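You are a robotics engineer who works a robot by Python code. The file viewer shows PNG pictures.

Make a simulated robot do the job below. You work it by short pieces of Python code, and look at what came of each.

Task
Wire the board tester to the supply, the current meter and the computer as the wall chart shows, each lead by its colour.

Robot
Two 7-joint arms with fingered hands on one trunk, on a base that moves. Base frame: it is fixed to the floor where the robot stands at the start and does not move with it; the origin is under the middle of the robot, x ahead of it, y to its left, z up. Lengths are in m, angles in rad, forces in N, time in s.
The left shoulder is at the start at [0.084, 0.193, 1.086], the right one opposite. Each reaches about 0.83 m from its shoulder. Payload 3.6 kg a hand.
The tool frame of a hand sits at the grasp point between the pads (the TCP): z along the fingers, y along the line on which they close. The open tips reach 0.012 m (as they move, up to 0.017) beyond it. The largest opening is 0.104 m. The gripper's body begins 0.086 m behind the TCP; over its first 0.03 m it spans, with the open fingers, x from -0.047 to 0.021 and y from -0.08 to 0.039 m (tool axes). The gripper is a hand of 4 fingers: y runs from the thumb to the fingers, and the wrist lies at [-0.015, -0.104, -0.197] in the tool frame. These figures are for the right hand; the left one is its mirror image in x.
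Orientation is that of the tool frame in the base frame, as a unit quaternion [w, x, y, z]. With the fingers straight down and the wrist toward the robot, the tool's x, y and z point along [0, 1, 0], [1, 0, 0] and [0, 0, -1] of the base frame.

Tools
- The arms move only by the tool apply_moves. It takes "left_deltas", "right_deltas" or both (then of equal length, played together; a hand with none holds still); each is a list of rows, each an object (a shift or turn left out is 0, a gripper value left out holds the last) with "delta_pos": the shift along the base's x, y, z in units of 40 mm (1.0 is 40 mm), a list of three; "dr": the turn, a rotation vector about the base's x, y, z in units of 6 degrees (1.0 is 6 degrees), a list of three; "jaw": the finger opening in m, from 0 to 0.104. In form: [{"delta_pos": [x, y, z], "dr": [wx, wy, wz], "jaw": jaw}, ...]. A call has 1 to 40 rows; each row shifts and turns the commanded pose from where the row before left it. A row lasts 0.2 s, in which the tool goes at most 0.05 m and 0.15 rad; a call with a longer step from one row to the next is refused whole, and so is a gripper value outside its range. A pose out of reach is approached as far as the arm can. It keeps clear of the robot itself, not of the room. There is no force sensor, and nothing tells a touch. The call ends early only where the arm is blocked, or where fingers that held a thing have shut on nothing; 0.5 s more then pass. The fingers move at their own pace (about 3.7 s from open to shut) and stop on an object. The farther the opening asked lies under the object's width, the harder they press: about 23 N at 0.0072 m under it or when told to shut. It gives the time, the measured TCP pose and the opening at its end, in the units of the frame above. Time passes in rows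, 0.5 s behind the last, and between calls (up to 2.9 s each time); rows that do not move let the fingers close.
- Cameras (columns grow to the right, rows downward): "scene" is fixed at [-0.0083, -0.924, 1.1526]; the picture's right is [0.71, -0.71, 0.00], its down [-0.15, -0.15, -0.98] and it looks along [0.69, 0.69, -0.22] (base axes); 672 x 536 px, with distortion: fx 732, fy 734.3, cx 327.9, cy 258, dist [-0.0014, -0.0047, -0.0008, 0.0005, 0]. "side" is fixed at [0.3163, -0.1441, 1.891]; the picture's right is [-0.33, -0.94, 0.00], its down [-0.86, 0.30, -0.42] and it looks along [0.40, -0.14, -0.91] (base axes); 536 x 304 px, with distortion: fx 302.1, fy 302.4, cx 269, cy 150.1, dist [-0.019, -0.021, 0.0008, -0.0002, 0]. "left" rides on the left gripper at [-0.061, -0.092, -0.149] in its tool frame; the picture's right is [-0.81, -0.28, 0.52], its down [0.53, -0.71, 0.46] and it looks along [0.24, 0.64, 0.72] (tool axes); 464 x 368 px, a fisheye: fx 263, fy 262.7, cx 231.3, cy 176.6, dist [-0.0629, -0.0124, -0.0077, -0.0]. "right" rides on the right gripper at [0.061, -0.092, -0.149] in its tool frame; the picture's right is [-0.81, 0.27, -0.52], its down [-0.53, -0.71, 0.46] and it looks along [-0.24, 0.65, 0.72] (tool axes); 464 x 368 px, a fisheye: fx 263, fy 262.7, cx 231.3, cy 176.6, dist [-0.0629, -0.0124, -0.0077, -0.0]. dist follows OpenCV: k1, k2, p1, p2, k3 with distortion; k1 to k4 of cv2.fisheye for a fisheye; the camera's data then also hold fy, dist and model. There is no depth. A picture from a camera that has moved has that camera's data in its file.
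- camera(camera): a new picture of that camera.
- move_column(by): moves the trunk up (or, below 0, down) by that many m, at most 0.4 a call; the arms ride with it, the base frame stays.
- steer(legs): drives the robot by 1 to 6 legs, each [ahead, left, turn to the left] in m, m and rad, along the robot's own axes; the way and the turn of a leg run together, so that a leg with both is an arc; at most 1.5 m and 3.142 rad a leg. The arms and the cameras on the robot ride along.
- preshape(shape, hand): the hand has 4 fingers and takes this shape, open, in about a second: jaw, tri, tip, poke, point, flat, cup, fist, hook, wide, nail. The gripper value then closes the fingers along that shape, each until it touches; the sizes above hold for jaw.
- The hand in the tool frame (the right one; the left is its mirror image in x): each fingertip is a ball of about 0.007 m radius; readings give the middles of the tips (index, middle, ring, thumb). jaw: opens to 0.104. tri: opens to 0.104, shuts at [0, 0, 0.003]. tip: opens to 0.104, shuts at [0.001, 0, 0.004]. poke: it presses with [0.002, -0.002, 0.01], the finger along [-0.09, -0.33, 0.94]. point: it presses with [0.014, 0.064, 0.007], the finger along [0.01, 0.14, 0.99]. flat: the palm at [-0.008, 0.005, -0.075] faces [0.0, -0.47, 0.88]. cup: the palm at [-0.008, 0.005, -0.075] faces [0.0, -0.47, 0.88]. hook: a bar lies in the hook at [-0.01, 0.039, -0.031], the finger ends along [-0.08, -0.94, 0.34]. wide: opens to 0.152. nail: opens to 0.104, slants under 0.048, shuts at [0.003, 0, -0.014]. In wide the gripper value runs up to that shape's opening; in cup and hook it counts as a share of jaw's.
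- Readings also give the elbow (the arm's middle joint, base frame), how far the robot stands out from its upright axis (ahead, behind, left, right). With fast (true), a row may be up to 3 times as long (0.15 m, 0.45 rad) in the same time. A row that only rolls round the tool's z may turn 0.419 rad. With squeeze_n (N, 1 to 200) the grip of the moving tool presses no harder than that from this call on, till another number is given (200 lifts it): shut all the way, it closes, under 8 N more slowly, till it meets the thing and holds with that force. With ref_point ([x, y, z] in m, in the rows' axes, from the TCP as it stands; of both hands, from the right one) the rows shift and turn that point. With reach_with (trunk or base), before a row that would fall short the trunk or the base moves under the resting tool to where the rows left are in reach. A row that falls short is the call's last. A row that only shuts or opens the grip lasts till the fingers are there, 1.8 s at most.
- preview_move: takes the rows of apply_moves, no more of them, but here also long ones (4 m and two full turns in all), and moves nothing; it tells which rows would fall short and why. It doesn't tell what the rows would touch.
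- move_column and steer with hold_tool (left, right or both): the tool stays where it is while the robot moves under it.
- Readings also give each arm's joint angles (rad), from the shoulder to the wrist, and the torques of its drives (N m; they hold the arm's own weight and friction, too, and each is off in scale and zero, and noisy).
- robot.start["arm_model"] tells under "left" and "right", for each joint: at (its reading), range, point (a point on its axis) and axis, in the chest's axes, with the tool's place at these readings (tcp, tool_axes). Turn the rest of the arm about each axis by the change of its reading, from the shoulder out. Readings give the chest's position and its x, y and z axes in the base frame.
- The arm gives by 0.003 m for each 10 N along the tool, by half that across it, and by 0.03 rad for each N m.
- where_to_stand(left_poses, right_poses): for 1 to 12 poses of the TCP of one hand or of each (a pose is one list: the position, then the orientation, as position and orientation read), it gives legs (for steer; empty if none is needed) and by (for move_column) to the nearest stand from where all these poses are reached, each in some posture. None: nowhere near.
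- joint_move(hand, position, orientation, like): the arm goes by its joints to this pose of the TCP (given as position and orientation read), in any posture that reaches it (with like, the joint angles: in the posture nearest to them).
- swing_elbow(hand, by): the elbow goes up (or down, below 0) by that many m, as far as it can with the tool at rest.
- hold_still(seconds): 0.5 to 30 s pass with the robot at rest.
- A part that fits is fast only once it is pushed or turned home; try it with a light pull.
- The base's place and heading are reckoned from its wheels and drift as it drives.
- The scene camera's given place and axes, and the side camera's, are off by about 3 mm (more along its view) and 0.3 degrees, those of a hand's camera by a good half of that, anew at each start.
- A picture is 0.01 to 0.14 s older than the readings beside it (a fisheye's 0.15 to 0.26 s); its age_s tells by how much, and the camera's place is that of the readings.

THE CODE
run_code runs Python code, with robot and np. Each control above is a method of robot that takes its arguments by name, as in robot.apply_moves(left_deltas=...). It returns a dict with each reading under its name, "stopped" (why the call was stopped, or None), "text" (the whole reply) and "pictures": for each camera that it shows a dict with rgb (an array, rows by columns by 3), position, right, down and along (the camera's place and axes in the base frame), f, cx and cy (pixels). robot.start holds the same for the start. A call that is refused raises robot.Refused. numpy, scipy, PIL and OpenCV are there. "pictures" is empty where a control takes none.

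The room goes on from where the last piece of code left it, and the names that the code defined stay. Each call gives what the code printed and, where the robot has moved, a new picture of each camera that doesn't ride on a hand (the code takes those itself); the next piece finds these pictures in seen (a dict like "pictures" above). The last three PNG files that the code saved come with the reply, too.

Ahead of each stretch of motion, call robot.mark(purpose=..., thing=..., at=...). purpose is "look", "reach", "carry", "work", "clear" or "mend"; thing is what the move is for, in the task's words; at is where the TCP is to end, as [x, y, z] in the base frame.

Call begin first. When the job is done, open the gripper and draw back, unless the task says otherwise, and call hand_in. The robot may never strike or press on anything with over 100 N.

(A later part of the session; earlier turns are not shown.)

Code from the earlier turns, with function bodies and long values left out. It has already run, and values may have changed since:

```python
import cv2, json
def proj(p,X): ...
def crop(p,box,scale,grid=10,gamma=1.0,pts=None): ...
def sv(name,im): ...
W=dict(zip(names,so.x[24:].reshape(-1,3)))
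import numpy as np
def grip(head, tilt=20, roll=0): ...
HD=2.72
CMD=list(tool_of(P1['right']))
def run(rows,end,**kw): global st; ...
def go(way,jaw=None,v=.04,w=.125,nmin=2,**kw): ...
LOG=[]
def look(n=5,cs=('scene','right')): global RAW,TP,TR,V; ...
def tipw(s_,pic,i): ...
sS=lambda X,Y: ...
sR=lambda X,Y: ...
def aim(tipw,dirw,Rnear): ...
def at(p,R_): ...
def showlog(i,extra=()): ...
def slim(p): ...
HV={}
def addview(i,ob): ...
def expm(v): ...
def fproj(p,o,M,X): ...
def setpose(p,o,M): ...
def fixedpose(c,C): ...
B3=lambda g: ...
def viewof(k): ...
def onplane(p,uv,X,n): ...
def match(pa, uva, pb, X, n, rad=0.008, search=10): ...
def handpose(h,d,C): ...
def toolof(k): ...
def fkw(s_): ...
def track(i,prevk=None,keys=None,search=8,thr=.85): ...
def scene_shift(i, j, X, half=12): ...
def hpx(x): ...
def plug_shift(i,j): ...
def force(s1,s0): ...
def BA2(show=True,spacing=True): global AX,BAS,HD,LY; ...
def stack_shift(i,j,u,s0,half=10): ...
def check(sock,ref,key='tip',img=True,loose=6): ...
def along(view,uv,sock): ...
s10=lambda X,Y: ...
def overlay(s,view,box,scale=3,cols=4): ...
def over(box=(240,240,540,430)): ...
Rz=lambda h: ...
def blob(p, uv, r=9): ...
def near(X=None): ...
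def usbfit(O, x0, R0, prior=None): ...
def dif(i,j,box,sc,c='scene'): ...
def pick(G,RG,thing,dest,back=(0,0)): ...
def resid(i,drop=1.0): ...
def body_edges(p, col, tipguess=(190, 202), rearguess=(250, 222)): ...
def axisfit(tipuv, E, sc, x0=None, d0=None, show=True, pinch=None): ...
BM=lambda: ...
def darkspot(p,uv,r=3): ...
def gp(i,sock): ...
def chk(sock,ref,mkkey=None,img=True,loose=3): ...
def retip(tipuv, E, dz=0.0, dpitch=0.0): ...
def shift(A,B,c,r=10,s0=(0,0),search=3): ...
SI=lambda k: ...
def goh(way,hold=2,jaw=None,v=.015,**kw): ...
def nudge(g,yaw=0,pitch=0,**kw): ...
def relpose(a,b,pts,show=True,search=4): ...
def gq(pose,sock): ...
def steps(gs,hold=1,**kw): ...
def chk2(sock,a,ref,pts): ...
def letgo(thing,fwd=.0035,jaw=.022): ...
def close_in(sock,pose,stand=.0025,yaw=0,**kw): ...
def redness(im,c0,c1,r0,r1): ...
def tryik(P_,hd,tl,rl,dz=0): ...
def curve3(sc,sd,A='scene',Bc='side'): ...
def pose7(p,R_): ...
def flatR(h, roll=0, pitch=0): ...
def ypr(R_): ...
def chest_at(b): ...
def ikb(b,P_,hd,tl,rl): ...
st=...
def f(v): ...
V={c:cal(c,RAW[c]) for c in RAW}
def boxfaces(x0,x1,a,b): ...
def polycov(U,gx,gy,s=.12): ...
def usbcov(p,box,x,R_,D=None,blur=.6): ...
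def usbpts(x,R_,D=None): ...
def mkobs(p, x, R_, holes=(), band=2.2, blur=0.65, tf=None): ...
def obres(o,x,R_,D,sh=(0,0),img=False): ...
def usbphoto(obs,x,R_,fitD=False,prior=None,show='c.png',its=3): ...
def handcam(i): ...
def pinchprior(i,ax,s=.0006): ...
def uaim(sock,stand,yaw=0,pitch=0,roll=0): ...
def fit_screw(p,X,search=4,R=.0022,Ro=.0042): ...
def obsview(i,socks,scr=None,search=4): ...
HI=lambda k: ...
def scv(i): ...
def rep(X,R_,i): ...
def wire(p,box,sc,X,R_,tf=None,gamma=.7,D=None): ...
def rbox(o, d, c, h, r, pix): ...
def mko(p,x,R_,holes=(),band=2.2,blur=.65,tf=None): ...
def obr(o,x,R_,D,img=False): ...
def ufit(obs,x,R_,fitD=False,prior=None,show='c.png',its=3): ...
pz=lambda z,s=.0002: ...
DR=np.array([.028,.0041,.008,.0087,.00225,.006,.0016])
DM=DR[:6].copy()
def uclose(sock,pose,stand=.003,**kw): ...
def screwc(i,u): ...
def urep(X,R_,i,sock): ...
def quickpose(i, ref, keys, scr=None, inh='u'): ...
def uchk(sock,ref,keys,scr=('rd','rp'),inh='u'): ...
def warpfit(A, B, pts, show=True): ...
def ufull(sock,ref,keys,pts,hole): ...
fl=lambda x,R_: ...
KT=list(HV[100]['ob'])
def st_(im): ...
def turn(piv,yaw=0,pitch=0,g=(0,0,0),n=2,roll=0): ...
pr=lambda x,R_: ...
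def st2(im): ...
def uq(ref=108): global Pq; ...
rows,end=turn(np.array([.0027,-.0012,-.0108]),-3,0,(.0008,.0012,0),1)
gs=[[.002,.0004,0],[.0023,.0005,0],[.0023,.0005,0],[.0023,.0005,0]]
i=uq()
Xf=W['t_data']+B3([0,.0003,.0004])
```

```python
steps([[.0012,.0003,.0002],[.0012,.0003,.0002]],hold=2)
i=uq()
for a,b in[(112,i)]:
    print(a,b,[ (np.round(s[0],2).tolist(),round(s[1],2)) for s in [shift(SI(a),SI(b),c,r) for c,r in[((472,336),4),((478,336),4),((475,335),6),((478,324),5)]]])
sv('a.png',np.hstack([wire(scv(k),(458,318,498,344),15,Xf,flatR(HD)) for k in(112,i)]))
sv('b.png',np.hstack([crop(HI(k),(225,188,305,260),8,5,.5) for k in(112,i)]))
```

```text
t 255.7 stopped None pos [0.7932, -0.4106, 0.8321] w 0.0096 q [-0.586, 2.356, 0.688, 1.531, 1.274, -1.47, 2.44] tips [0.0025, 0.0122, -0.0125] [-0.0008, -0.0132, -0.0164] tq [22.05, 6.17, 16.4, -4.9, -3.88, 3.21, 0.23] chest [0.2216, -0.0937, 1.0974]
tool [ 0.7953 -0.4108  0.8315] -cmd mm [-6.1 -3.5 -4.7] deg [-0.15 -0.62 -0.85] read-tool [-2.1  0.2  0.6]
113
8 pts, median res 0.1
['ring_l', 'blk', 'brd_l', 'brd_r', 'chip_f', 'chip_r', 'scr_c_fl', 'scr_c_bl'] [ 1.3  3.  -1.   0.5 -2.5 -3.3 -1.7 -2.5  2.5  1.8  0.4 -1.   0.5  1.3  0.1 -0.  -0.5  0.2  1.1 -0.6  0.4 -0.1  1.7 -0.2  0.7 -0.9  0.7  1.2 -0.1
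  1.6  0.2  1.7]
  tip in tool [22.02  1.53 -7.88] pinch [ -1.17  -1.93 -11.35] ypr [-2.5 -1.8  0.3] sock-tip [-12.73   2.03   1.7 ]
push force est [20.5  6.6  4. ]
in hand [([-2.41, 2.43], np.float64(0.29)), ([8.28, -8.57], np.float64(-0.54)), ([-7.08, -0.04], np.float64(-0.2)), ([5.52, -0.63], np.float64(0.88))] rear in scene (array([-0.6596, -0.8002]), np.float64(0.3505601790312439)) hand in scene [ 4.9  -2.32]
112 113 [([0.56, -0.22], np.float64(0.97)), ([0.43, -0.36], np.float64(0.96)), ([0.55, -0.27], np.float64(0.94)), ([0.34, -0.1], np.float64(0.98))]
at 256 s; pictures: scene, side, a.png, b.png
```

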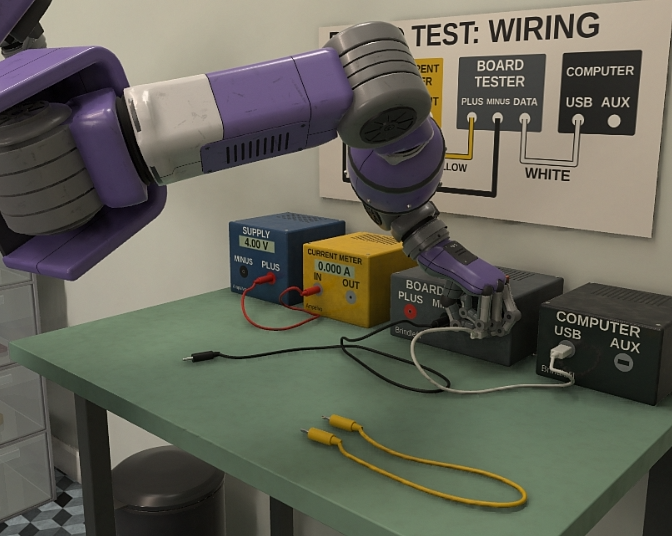

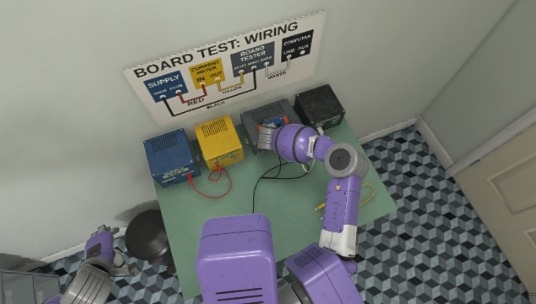

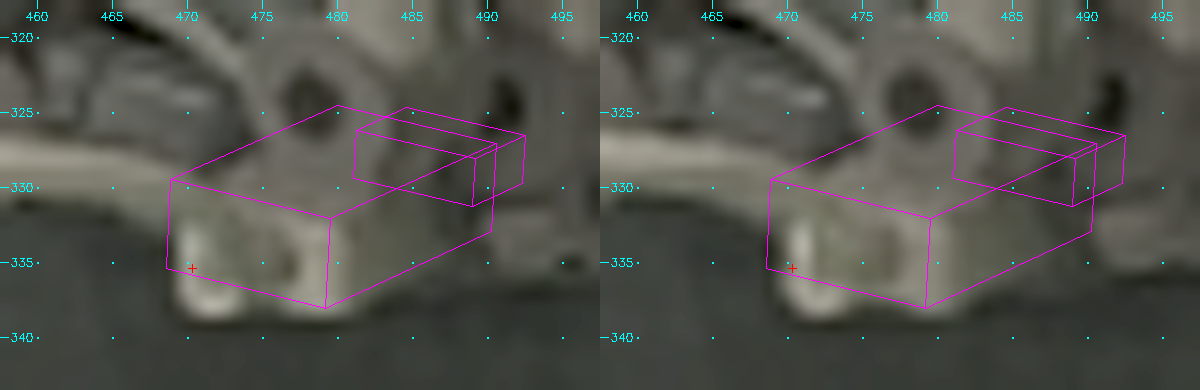

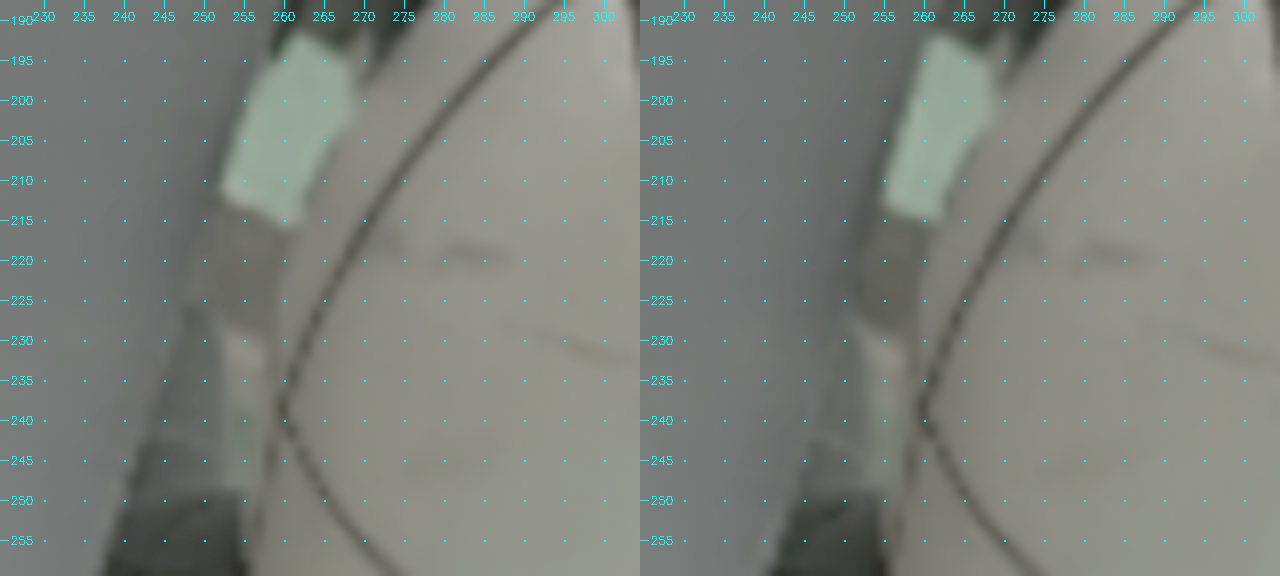

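```python
for k in(111,112,113):
    print(k,[ (np.round(s[0],2).tolist(),round(s[1],2)) for s in [shift(SI(100),SI(k),c,r) for c,r in[((410,311),7),((410,298),8),((555,283),7),((402,331),7)]]])
print(W['t_data'],W['t_minus'],W['t_plus'])
sv('a.png',np.hstack([crop(SI(k),(440,285,530,350),7,5,.6) for k in(112,113)]))
```

```text
111 [([0.0, -0.0], np.float64(1.0)), ([-0.0, 0.0], np.float64(1.0)), ([-0.0, 0.01], np.float64(1.0)), ([-0.0, -0.0], np.float64(1.0))]
112 [([0.01, -0.0], np.float64(1.0)), ([0.0, 0.0], np.float64(1.0)), ([-0.01, 0.01], np.float64(1.0)), ([-0.0, 0.0], np.float64(1.0))]
113 [([0.01, -0.0], np.float64(1.0)), ([-0.0, 0.0], np.float64(1.0)), ([-0.01, 0.02], np.float64(1.0)), ([-0.0, 0.0], np.float64(1.0))]
[ 0.8028 -0.4075  0.8444] [ 0.7998 -0.3455  0.8444] [ 0.7967 -0.2836  0.8444]
at 256 s; pictures: a.png
```

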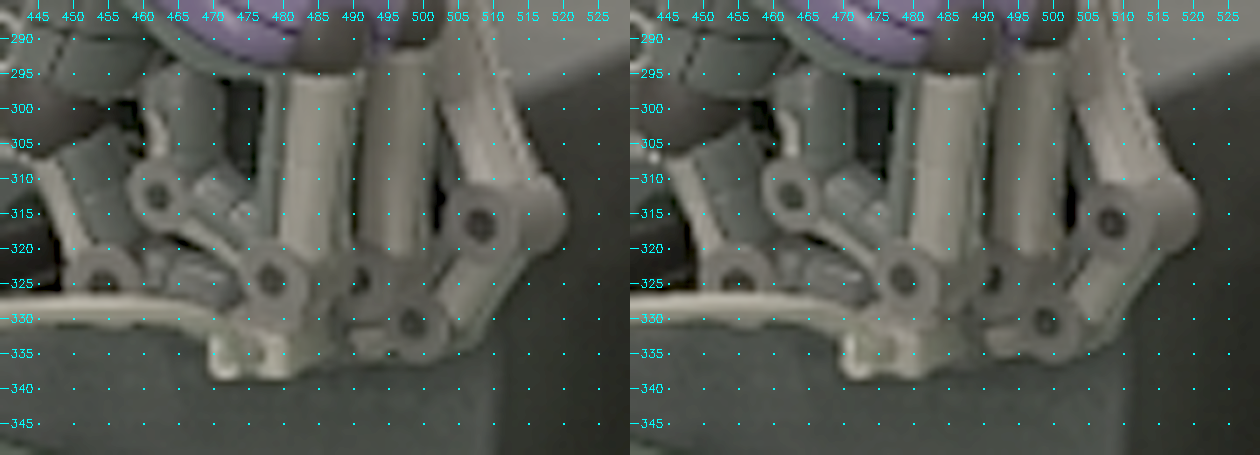

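```python
steps([[.0013,.0004,.0003]],hold=2)
i=uq()
for a,b in[(113,i)]:
    print(a,b,[ (np.round(s[0],2).tolist(),round(s[1],2)) for s in [shift(SI(a),SI(b),c,r) for c,r in[((472,336),4),((478,336),4),((475,335),6),((478,324),5),((410,311),7)]]])
sv('a.png',np.hstack([wire(scv(k),(458,318,498,344),15,Xf,flatR(HD)) for k in(113,i)]))
sv('b.png',np.hstack([crop(HI(k),(225,188,305,260),8,5,.5) for k in(113,i)]))
```

```text
t 256.4 stopped None pos [0.7934, -0.4105, 0.8322] w 0.0095 q [-0.588, 2.358, 0.688, 1.527, 1.276, -1.47, 2.44] tips [0.0025, 0.0122, -0.0125] [-0.0008, -0.0132, -0.0164] tq [23.07, 7.16, 18.11, -5.51, -4.32, 3.59, 0.26] chest [0.2215, -0.0939, 1.0974]
tool [ 0.7956 -0.4108  0.8315] -cmd mm [-7.1 -4.  -5. ] deg [-0.14 -0.66 -1.02] read-tool [-2.2  0.3  0.7]
114
8 pts, median res 0.15
['ring_l', 'blk', 'brd_l', 'brd_r', 'chip_f', 'chip_r', 'scr_c_fl', 'scr_c_bl'] [ 2.3  3.  -2.5 -1.6 -2.9 -3.4 -1.8 -1.8  2.7  2.   0.5 -0.2  1.   1.9  0.5 -0.  -0.5  0.2  1.1 -0.5  0.3 -0.2  1.9 -0.2  0.7 -0.8  0.3  0.7  0.1
  1.3  0.1  1.8]
  tip in tool [22.02  1.53 -7.88] pinch [ -1.17  -1.93 -11.35] ypr [-2.6 -1.7  0.4] sock-tip [-13.     2.03   1.57]
push force est [22.7  8.   5.8]
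in hand [([-1.6, 3.5], np.float64(0.32)), ([4.98, -3.03], np.float64(-0.58)), ([-7.0, 0.91], np.float64(-0.23)), ([5.93, -0.62], np.float64(0.87))] rear in scene (array([-0.6758, -0.9485]), np.float64(0.3490207260502354)) hand in scene [ 4.88 -2.48]
113 114 [([0.02, -0.17], np.float64(0.99)), ([0.11, -0.09], np.float64(0.98)), ([0.03, -0.16], np.float64(0.98)), ([-0.03, -0.1], np.float64(0.99)), ([0.0, 0.0], np.float64(1.0))]
at 256 s; pictures: scene, side, a.png, b.png
```

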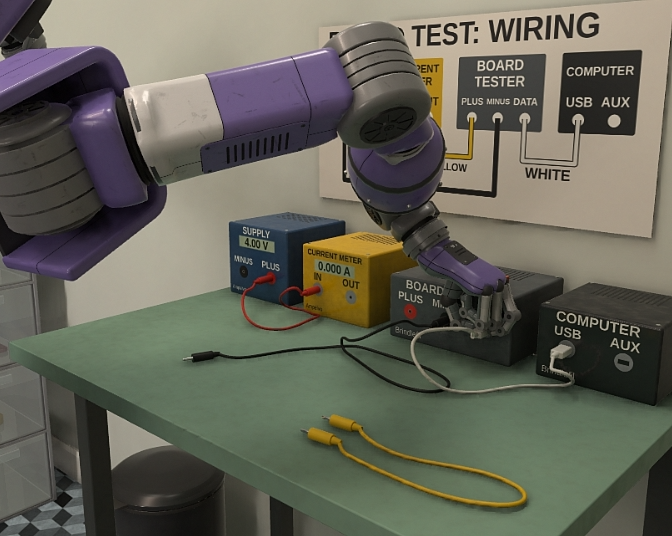

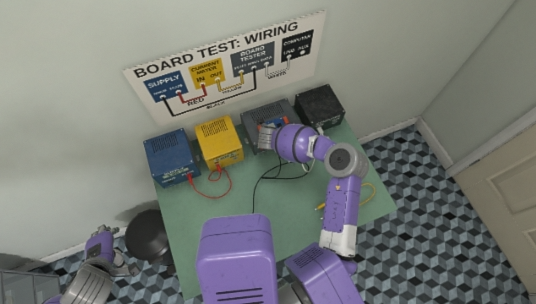

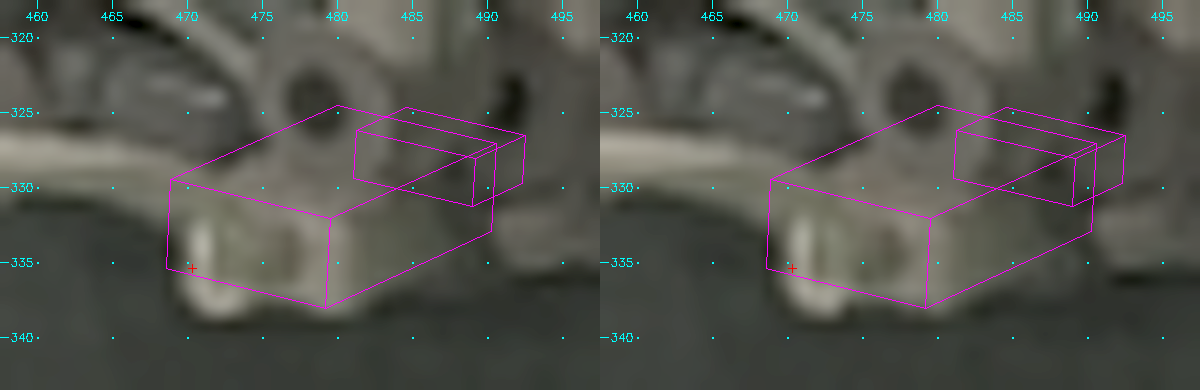

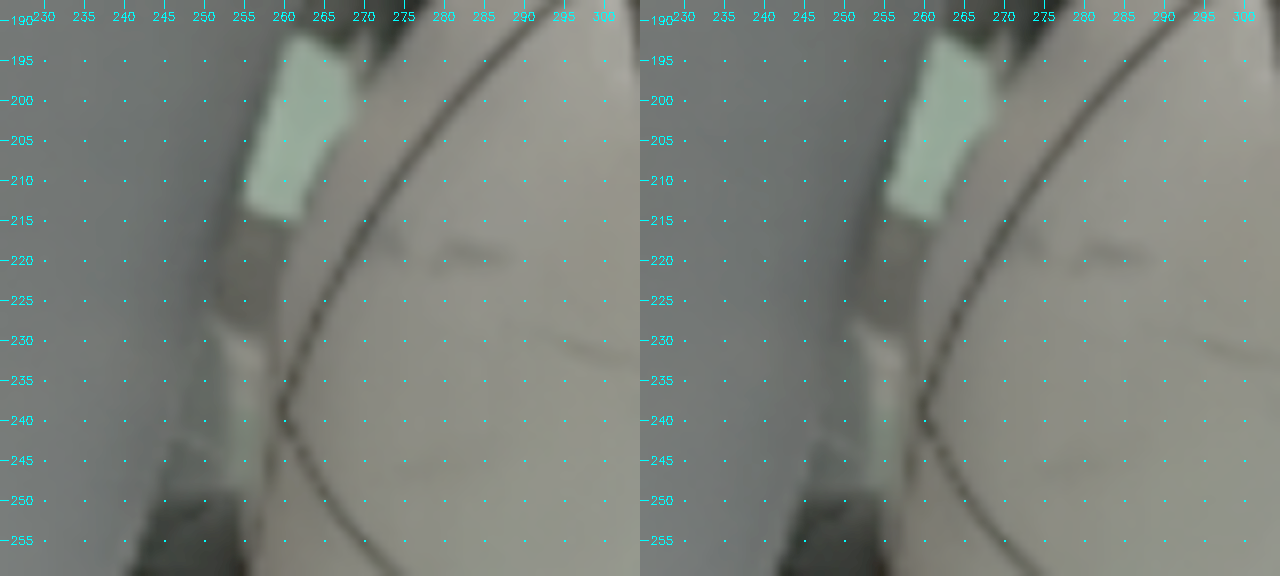

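```python
steps([[-.006,-.0018,-.001],[-.006,-.0018,-.001],[-.004,-.001,-.0005]],hold=2)
i=uq()
for a,b in[(114,i)]:
    print(a,b,[ (np.round(s[0],2).tolist(),round(s[1],2)) for s in [shift(SI(a),SI(b),c,r) for c,r in[((472,336),4),((478,336),4),((475,335),6),((478,324),5),((410,311),7)]]])
sv('a.png',np.hstack([wire(scv(k),(458,318,498,344),15,Xf,flatR(HD)) for k in(114,i)]))
sv('b.png',np.hstack([crop(HI(k),(225,188,305,260),8,5,.5) for k in(114,i)]))
```

```text
t 257.5 stopped None pos [0.7909, -0.4109, 0.8326] w 0.0094 q [-0.567, 2.335, 0.679, 1.569, 1.262, -1.47, 2.44] tips [0.0025, 0.0122, -0.0125] [0.0016, -0.0127, -0.0154] tq [15.21, 2.36, 7.7, -1.72, -0.21, -1.39, 0.0] chest [0.2244, -0.0933, 1.0979]
tool [ 0.792  -0.4113  0.8326] -cmd mm [ 5.1  0.9 -1.3] deg [-0.02 -0.38  0.15] read-tool [-1.1  0.4 -0. ]
115
9 pts, median res 0.07
['ring_l', 'blk', 'brd_l', 'brd_r', 'chip_f', 'chip_r', 'scr_t_fr', 'scr_c_fl', 'scr_c_bl'] [ 1.6  3.9 -1.  -0.3 -3.1 -5.  -0.7 -1.7  1.9  2.   0.4 -0.5  2.   1.  -0.7  0.7 -0.5  0.2 -0.3  0.5 -0.3 -0.9  0.4 -1.   0.7 -0.1 -0.  -0.5  1.2
  0.2 -0.2  1.4 -0.1  1.8]
  tip in tool [22.02  1.53 -7.88] pinch [ -1.17  -1.93 -11.35] ypr [-1.5 -2.   0.6] sock-tip [-9.59  1.56  1.67]
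push force est [-4.1 -1.2  3.4]
in hand [([-2.01, -2.96], np.float64(-0.15)), ([13.84, 26.5], np.float64(0.82)), ([10.42, -5.75], np.float64(0.53)), ([0.59, -2.13], np.float64(0.91))] rear in scene (array([-1.4949, -0.8351]), np.float64(0.3392999650783928)) hand in scene [ 4.36 -1.76]
114 115 [([-1.33, 0.09], np.float64(0.85)), ([-1.05, 0.09], np.float64(0.94)), ([-1.31, 0.07], np.float64(0.87)), ([-0.59, 0.6], np.float64(0.95)), ([0.0, -0.01], np.float64(1.0))]
at 258 s; pictures: scene, side, a.png, b.png
```

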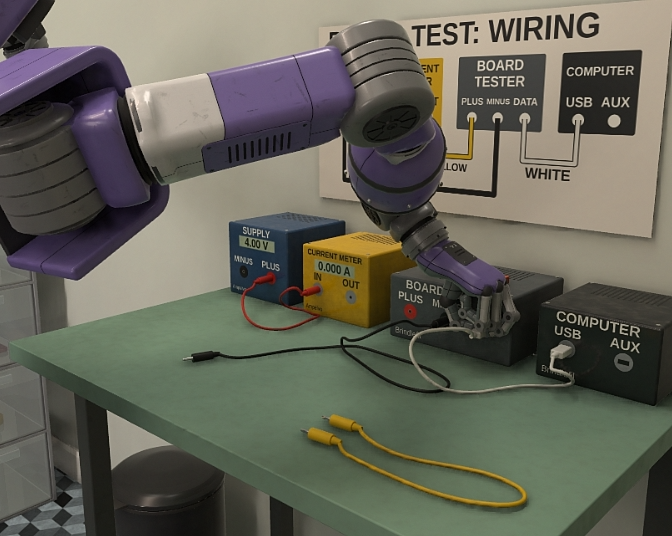

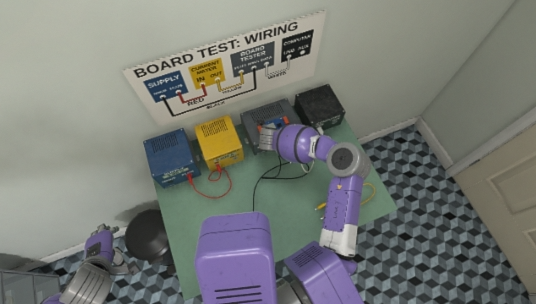

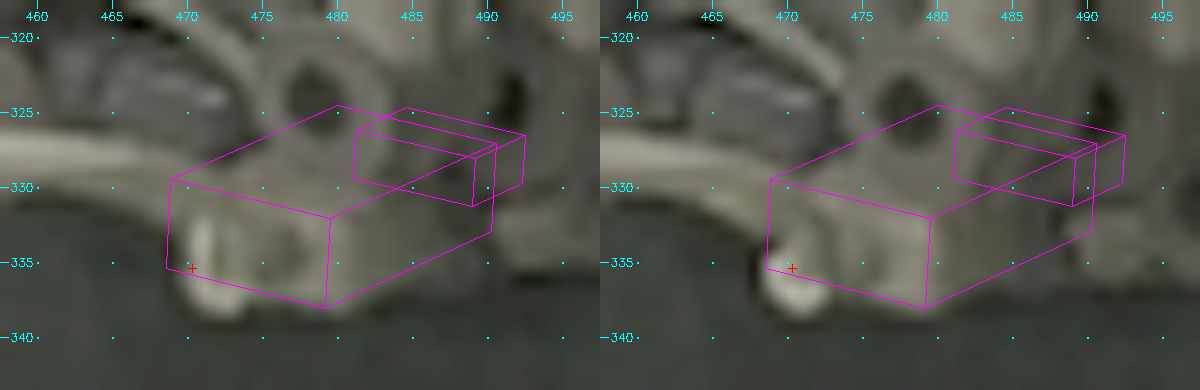

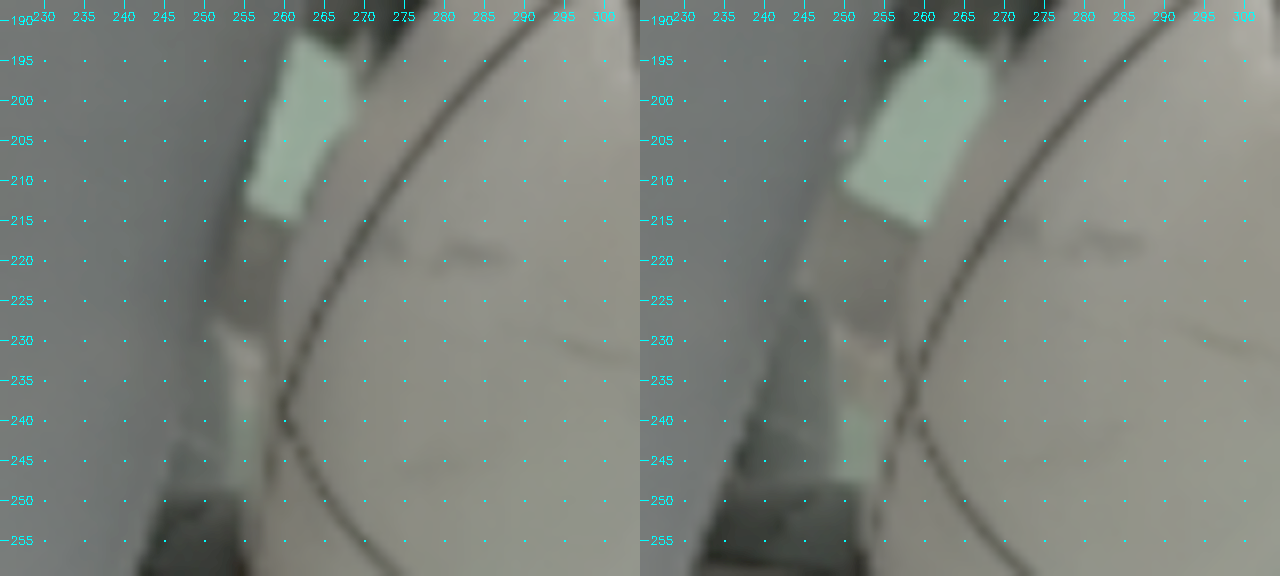

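```python
robot.mark(purpose='clear',thing='white lead in the tester DATA socket',at=(CMD[0]-.035*CMD[1][:,2]).tolist())
g=B3([.0042,.001,-.0007])
run([dict(delta_pos=(g/.04).tolist()),dict(jaw=.025),dict(delta_pos=[0,0,0])],[CMD[0]+g,CMD[1]])
i=uq()
sv('a.png',np.hstack([wire(scv(k),(458,318,498,344),15,Xf,flatR(HD)) for k in(115,i)]))
sv('b.png',np.hstack([crop(HI(k),(225,188,305,260),8,5,.5) for k in(115,i)]))
```

```text
t 259.6 stopped None pos [0.7918, -0.4105, 0.8322] w 0.0283 q [-0.574, 2.342, 0.681, 1.555, 1.265, -1.466, 2.436] tips [0.002, 0.021, -0.0131] [0.0015, -0.0204, -0.0146] tq [15.54, 2.62, 8.22, -1.76, -0.67, -0.41, 0.04] chest [0.2237, -0.094, 1.097]
tool [ 0.7942 -0.4117  0.8329] -cmd mm [ 3.1 -0.8 -0.3] deg [-0.02 -0.38 -0.14] read-tool [-2.4  1.2 -0.7]
116
8 pts, median res 0.06
['ring_l', 'blk', 'brd_l', 'brd_r', 'chip_f', 'chip_r', 'scr_t_fr', 'scr_c_fl', 'scr_c_bl'] [  0.7   4.   -1.2  -0.6  -3.3  -2.6  -0.6  -2.7   1.5   2.1   0.5  -1.    3.5   0.6   0.7   1.1   0.1   1.3  -1.5   1.   -1.1  -1.1  -0.9  -0.1
   1.4  -0.7  -0.2  -1.6   0.2   0.5   6.5  -2.3 -16.   -2.8]
  tip in tool [22.02  1.53 -7.88] pinch [ -1.17  -1.93 -11.35] ypr [-1.8 -2.   0.5] sock-tip [-10.86   1.94   2.22]
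push force est [ 0.5 -0.2  0.8]
in hand [([-1.24, 2.49], np.float64(0.14)), ([12.11, 9.73], np.float64(0.67)), ([6.95, -2.54], np.float64(0.4)), ([0.71, -1.85], np.float64(0.84))] rear in scene (array([-1.4768,  0.1445]), np.float64(0.34720197399942854)) hand in scene [ 9.69 -0.11]
at 260 s; pictures: scene, side, a.png, b.png
```

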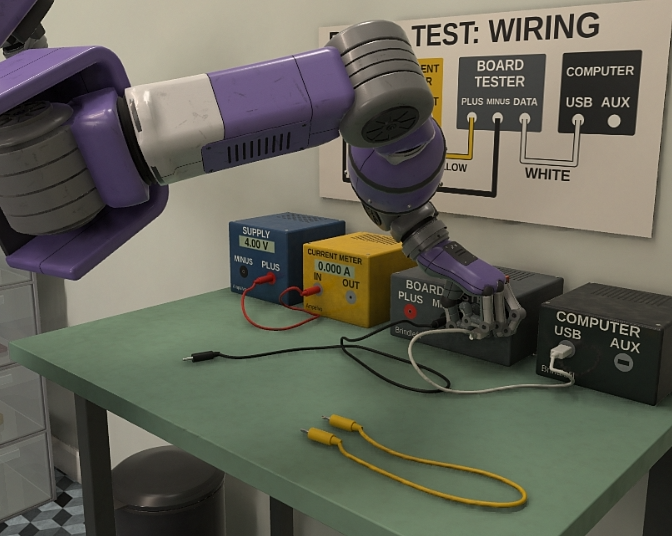

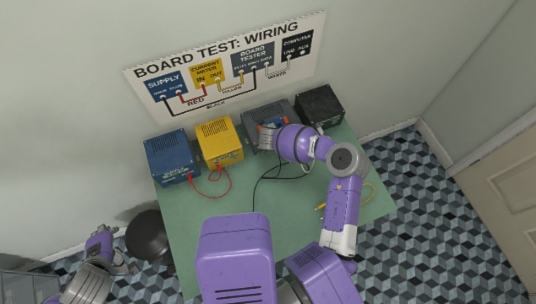

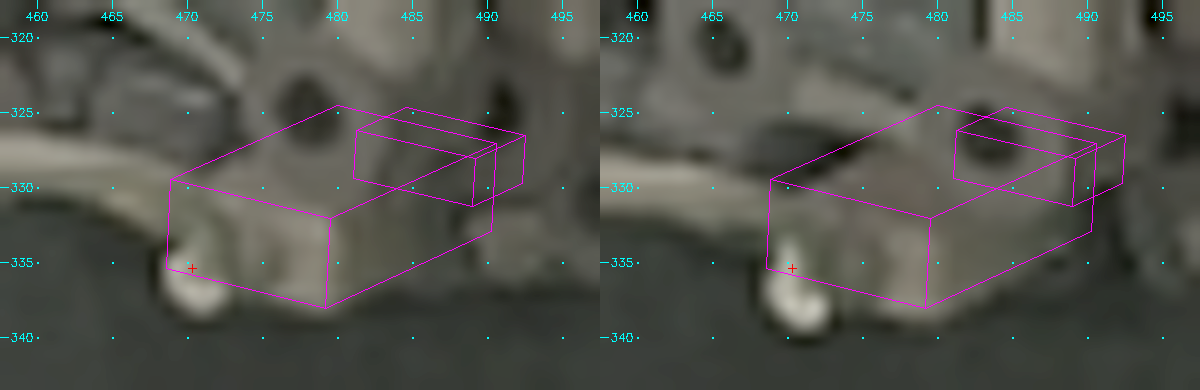

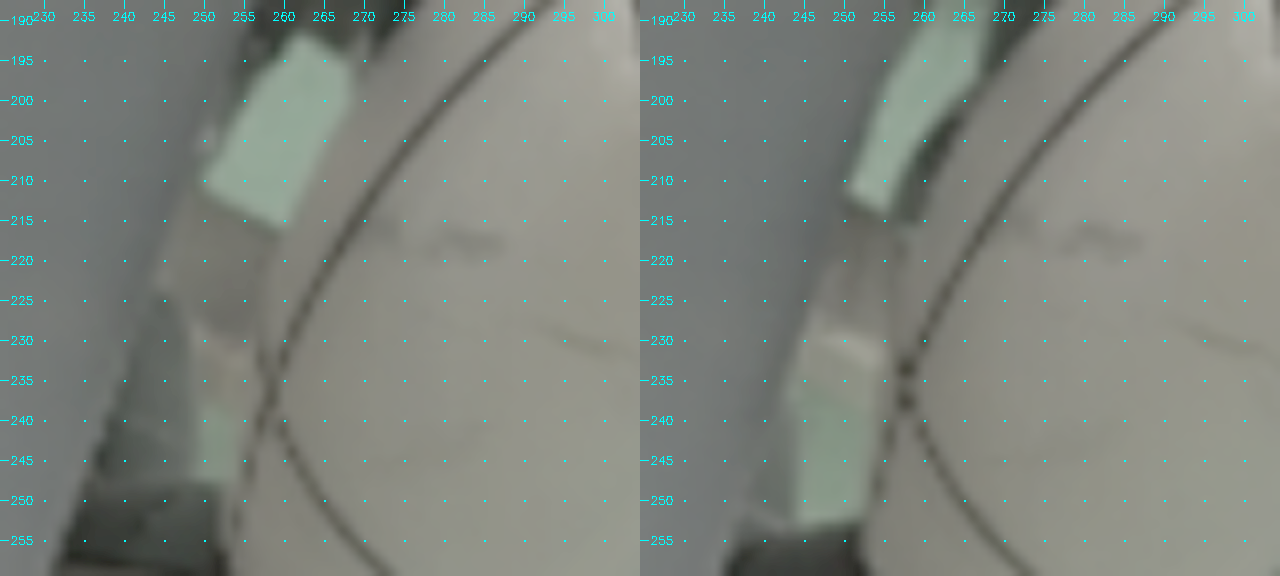

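```python
p0,R0=CMD
way=[(p0+B3([-.005,.002,.022]),R0),(p0+B3([-.036,.010,.052]),R0)]
robot.mark(purpose='clear',thing='white lead in the tester DATA socket',at=way[-1][0].tolist())
go(way,v=.025)
look(10,('scene','right','left','side'));i=len(LOG)-1;print(i)
sv('a.png',np.hstack([wire(scv(i),(458,316,498,346),15,Xf,flatR(HD)),wire(scv(i),(541,337,581,367),15,W['c_usb']+B3([0,.0003,.0004]),flatR(HD))]))
u=proj(V['right'],W['t_data']);print(u)
u=np.round(u).astype(int)
sv('b.png',crop(HI(i),(u[0]-30,u[1]-25,u[0]+50,u[1]+35),12,5,.5))
sv('c.png',cv2.resize(HI(i)['rgb'] if isinstance(HI(i),dict) else HI(i),None,fx=2,fy=2,interpolation=cv2.INTER_CUBIC))
```

```text
t 261.2 stopped None pos [0.757, -0.4008, 0.8843] w 0.0245 q [-0.415, 2.257, 0.702, 1.759, 1.279, -1.618, 2.459] tips [0.002, 0.0196, -0.0144] [0.0015, -0.0204, -0.0146] tq [13.45, 3.76, 9.0, -1.66, -0.45, -0.52, 0.04] chest [0.2238, -0.0941, 1.097]
tool [ 0.7582 -0.4013  0.8846] -cmd mm [ 3.5  1.5 -0.6] deg [ 0.02 -0.4  -0.06] read-tool [-1.2  0.5 -0.3]
117
[168.1107 210.5437]
at 261 s; pictures: scene, side, a.png, b.png, c.png
```

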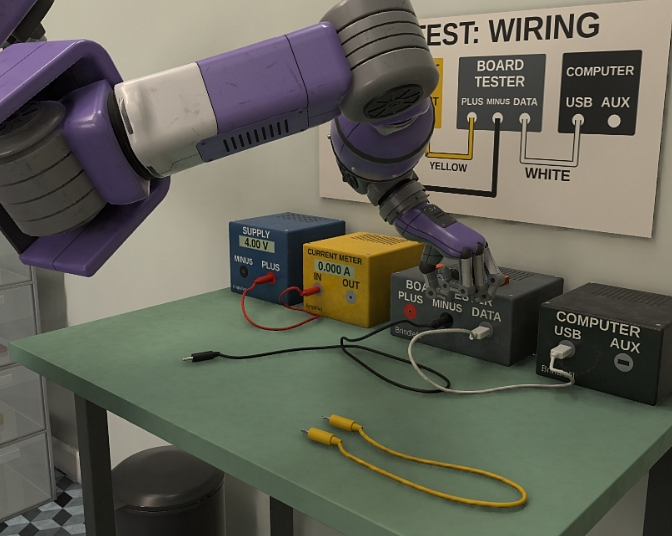

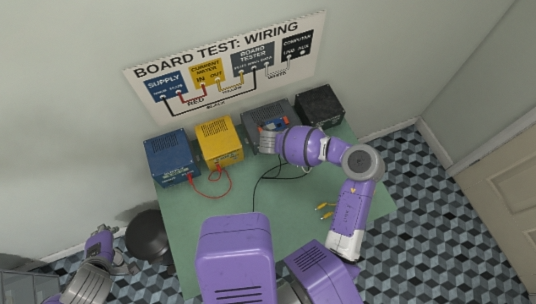

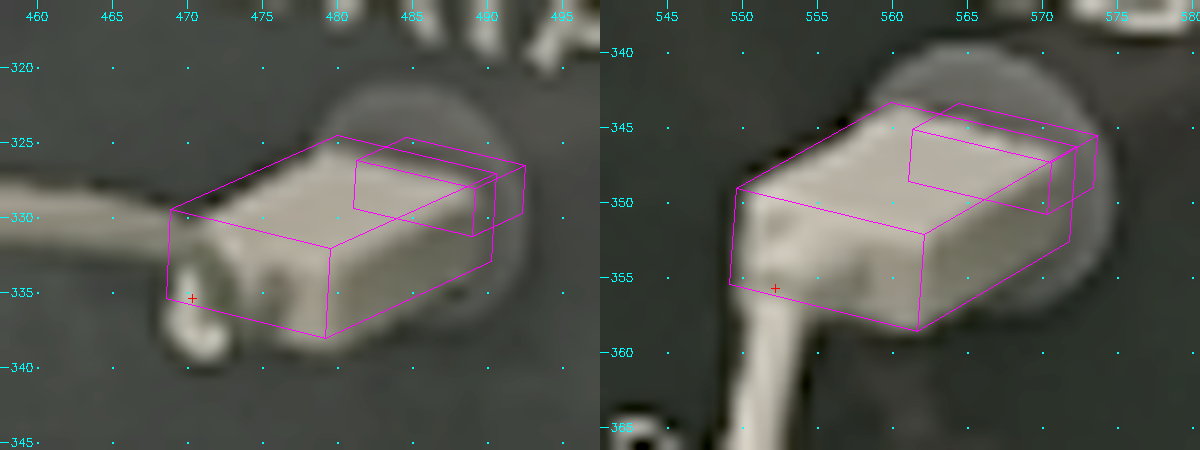

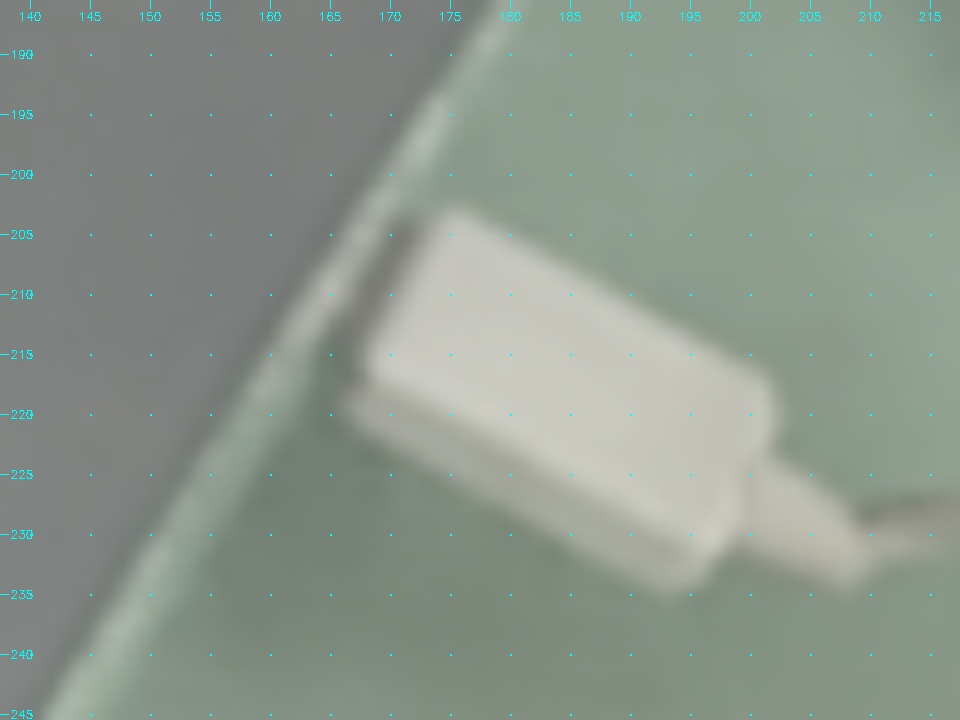

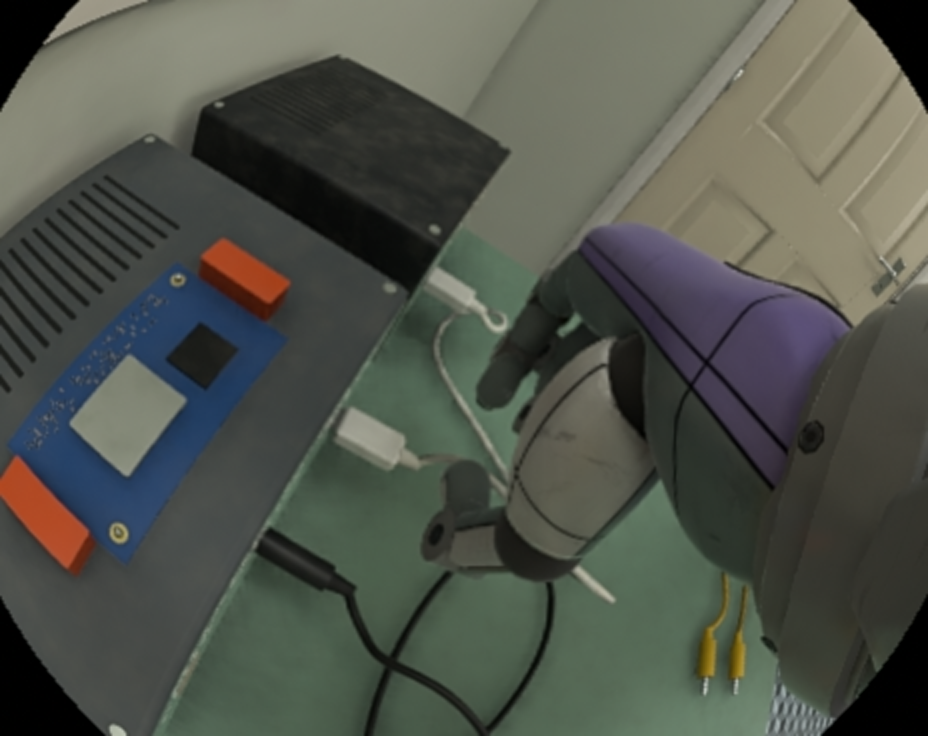

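```python
print(KT,list(HV),DM,DR)
sv('b.png',np.hstack([crop(HI(117),(200,120,260,175),10,5,.5),crop(HI(117),(115,250,175,305),10,5,.5)]))
```

```text
['ring_l', 'blk', 'brd_l', 'brd_r', 'chip_f', 'chip_r', 'scr_t_fr', 'scr_c_fl', 'scr_c_bl'] ['l0', 'r0', 'r1', 'l1', 0, 8, 4, 7, 9, 10, 11, 12, 13, 14, 15, 16, 17, 18, 19, 22, 23, 24, 26, 29, 30, 40, 41, 32, 42, 43, 44, 45, 51, 52, 53, 80, 84, 85, 86, 83, 87, 88, 90, 91, 92, 93, 94, 95, 99, 98, 100, 101, 103, 104, 106, 107, 108, 109, 110, 111, 112, 113, 114, 115, 116] [0.028  0.0041 0.008  0.0087 0.0022 0.006 ] [0.028  0.0041 0.008  0.0087 0.0022 0.006  0.0016]
at 261 s; pictures: b.png
```

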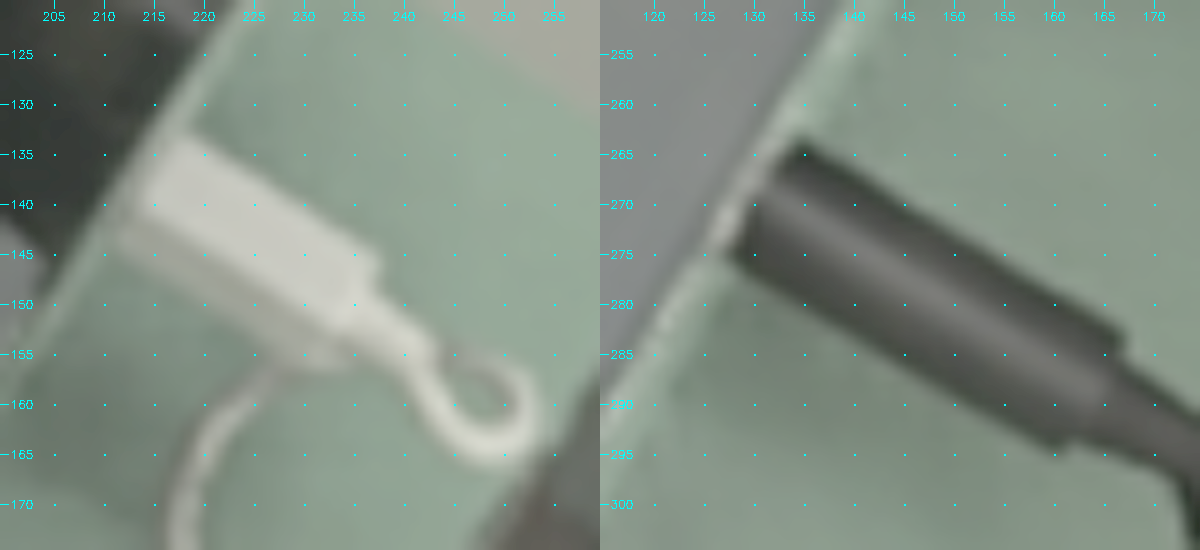

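```python
quickpose(117,100,KT)
ph=viewof(117);ps=scv(117)
res={}
for s,x0 in(('t_data',-.002),('c_usb',0)):
    x=W[s]+B3([x0,0,0]);R_=flatR(HD)
    for rep in range(2):
        x,R_,_=ufit([mko(ph,x,R_),mko(ps,x,R_)],x,R_,show='a.png' if s=='t_data' else 'b.png')
    res[s]=(x,R_);print(s,np.round(BM()@(x-W[s])*1e3,2),ypr(R_))
```

```text
['ring_l', 'blk', 'brd_l', 'brd_r', 'chip_f', 'chip_r', 'scr_t_fr', 'scr_c_fl', 'scr_c_bl'] [ 0.3  1.6  0.   0.5  0.3 -2.8  0.  -1.8  0.3  1.  -1.   0.3  0.4  1.   0.6  0.1 -0.7 -0.1 -1.2 -0.4 -0.9 -0.1  0.1 -0.2 -0.1 -1.1 -0.6 -0.4  0.8
  0.2]
x [ 800.71 -407.5   844.73] sd [0.05 0.1  0.11 0.79 0.37 0.26]  [5.6, 7.9]
x [ 800.6  -407.68  844.8 ] sd [0.05 0.11 0.12 1.04 0.44 0.29]  [5.1, 8.7]
t_data [-2.23 -0.03  0.35] [ 6.3  1.1 -1.7]
x [ 808.81 -519.98  844.89] sd [0.11 0.15 0.1  0.99 0.33 0.41]  [4.6, 9.3]
x [ 808.89 -520.05  844.85] sd [0.1  0.14 0.1  1.02 0.34 0.41]  [4.5, 9.4]
c_usb [0.36 0.27 0.41] [ 2.6  0.3 -1.5]
at 261 s; pictures: a.png, b.png
```

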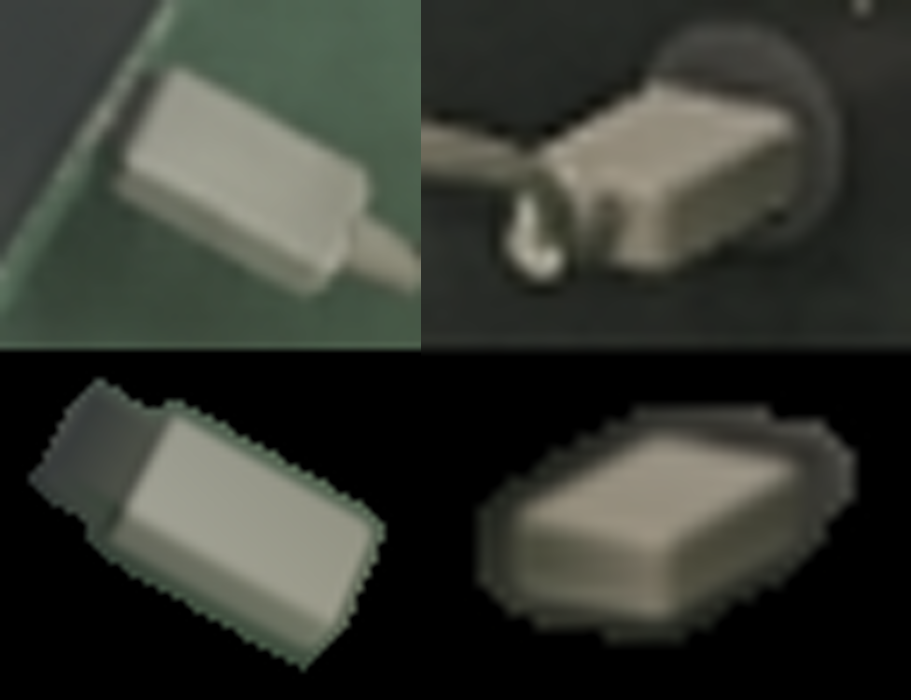

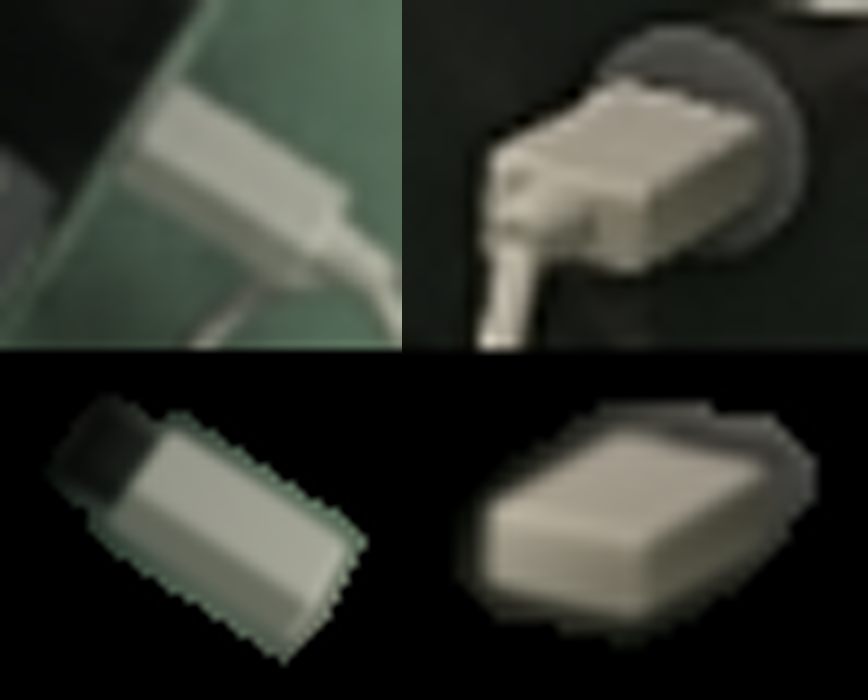

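```python
xw,Rw=res['t_data'];tp,tr=toolof(117)
Rg=grip(HD-3,10,-6);print(Rg,CMD[1])
pin=np.array([.002,-.0003,-.0135])
pw=xw-.019*Rw[:,0]+B3([0,.0004,0])
tg=pw-Rg@pin
Rc=Rg@tr.T@CMD[1];pc=CMD[0]+tg-tp
print(tg,pc,np.round((Rg@np.array([[.0025,.0122,-.0125],[.0016,-.0127,-.0154]]).T).T+tg-pw,4))
```

```text
[[ 0.9848 -0.0024  0.1734]
 [ 0.0158 -0.9945 -0.1034]
 [ 0.1727  0.1045 -0.9794]] [[ 0.987   0.1231  0.103 ]
 [ 0.1325 -0.9871 -0.0899]
 [ 0.0906  0.1024 -0.9906]]
[ 0.7821 -0.4111  0.8309] [ 0.7798 -0.4122  0.8324] [[ 0.0006 -0.0125  0.0004]
 [-0.0007  0.0125  0.0005]]
at 261 s; pictures: none, as the robot has not moved
```

```python
robot.mark(purpose='mend',thing='white lead in the tester DATA socket',at=pc.tolist())
goh([(pc+B3([-.002,.001,.022]),Rc),(pc,Rc)],hold=1,v=.02)
look(10);i=len(LOG)-1;print(i);tp,tr=quickpose(i,100,KT)
tips=np.array(st['right_fingertips'])[[0,3]]
print('tips rel plug front',np.round(((tp+tips@tr.T)-xw)@Rw*1e3,1))
sv('a.png',wire(scv(i),(450,305,510,350),14,xw,Rw))
sv('b.png',wire(viewof(i),(205,178,285,250),10,xw,Rw,gamma=.5))
```

```text
t 262.7 stopped None pos [0.7819, -0.4115, 0.8317] w 0.0245 q [-0.583, 2.325, 0.696, 1.606, 1.253, -1.522, 2.602] tips [0.002, 0.0196, -0.0144] [0.0015, -0.0204, -0.0146] tq [14.42, 2.1, 7.96, -1.83, -0.59, -0.39, 0.07] chest [0.2237, -0.094, 1.0971]
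tool [ 0.7824 -0.4113  0.8315] -cmd mm [ 2.5  0.9 -0.8] deg [-0.35 -0.2   0.08] read-tool [-0.5 -0.2  0.2]
118
['ring_l', 'blk', 'brd_r', 'chip_f', 'chip_r', 'scr_t_fr', 'scr_c_fl', 'scr_c_bl'] [ 0.4  0.  -1.5 -0.4 -1.1 -1.   1.   0.4 -0.2 -0.3  1.   0.6  0.4  0.5  0.   0.7 -0.5 -0.2 -0.4  0.3  0.3  0.4 -0.1  0.  -0.8  0.3  0.7  0.4]
tips rel plug front [[-21.4   2.6  19.5]
 [-17.7  -0.5 -20.2]]
at 263 s; pictures: scene, side, a.png, b.png
```

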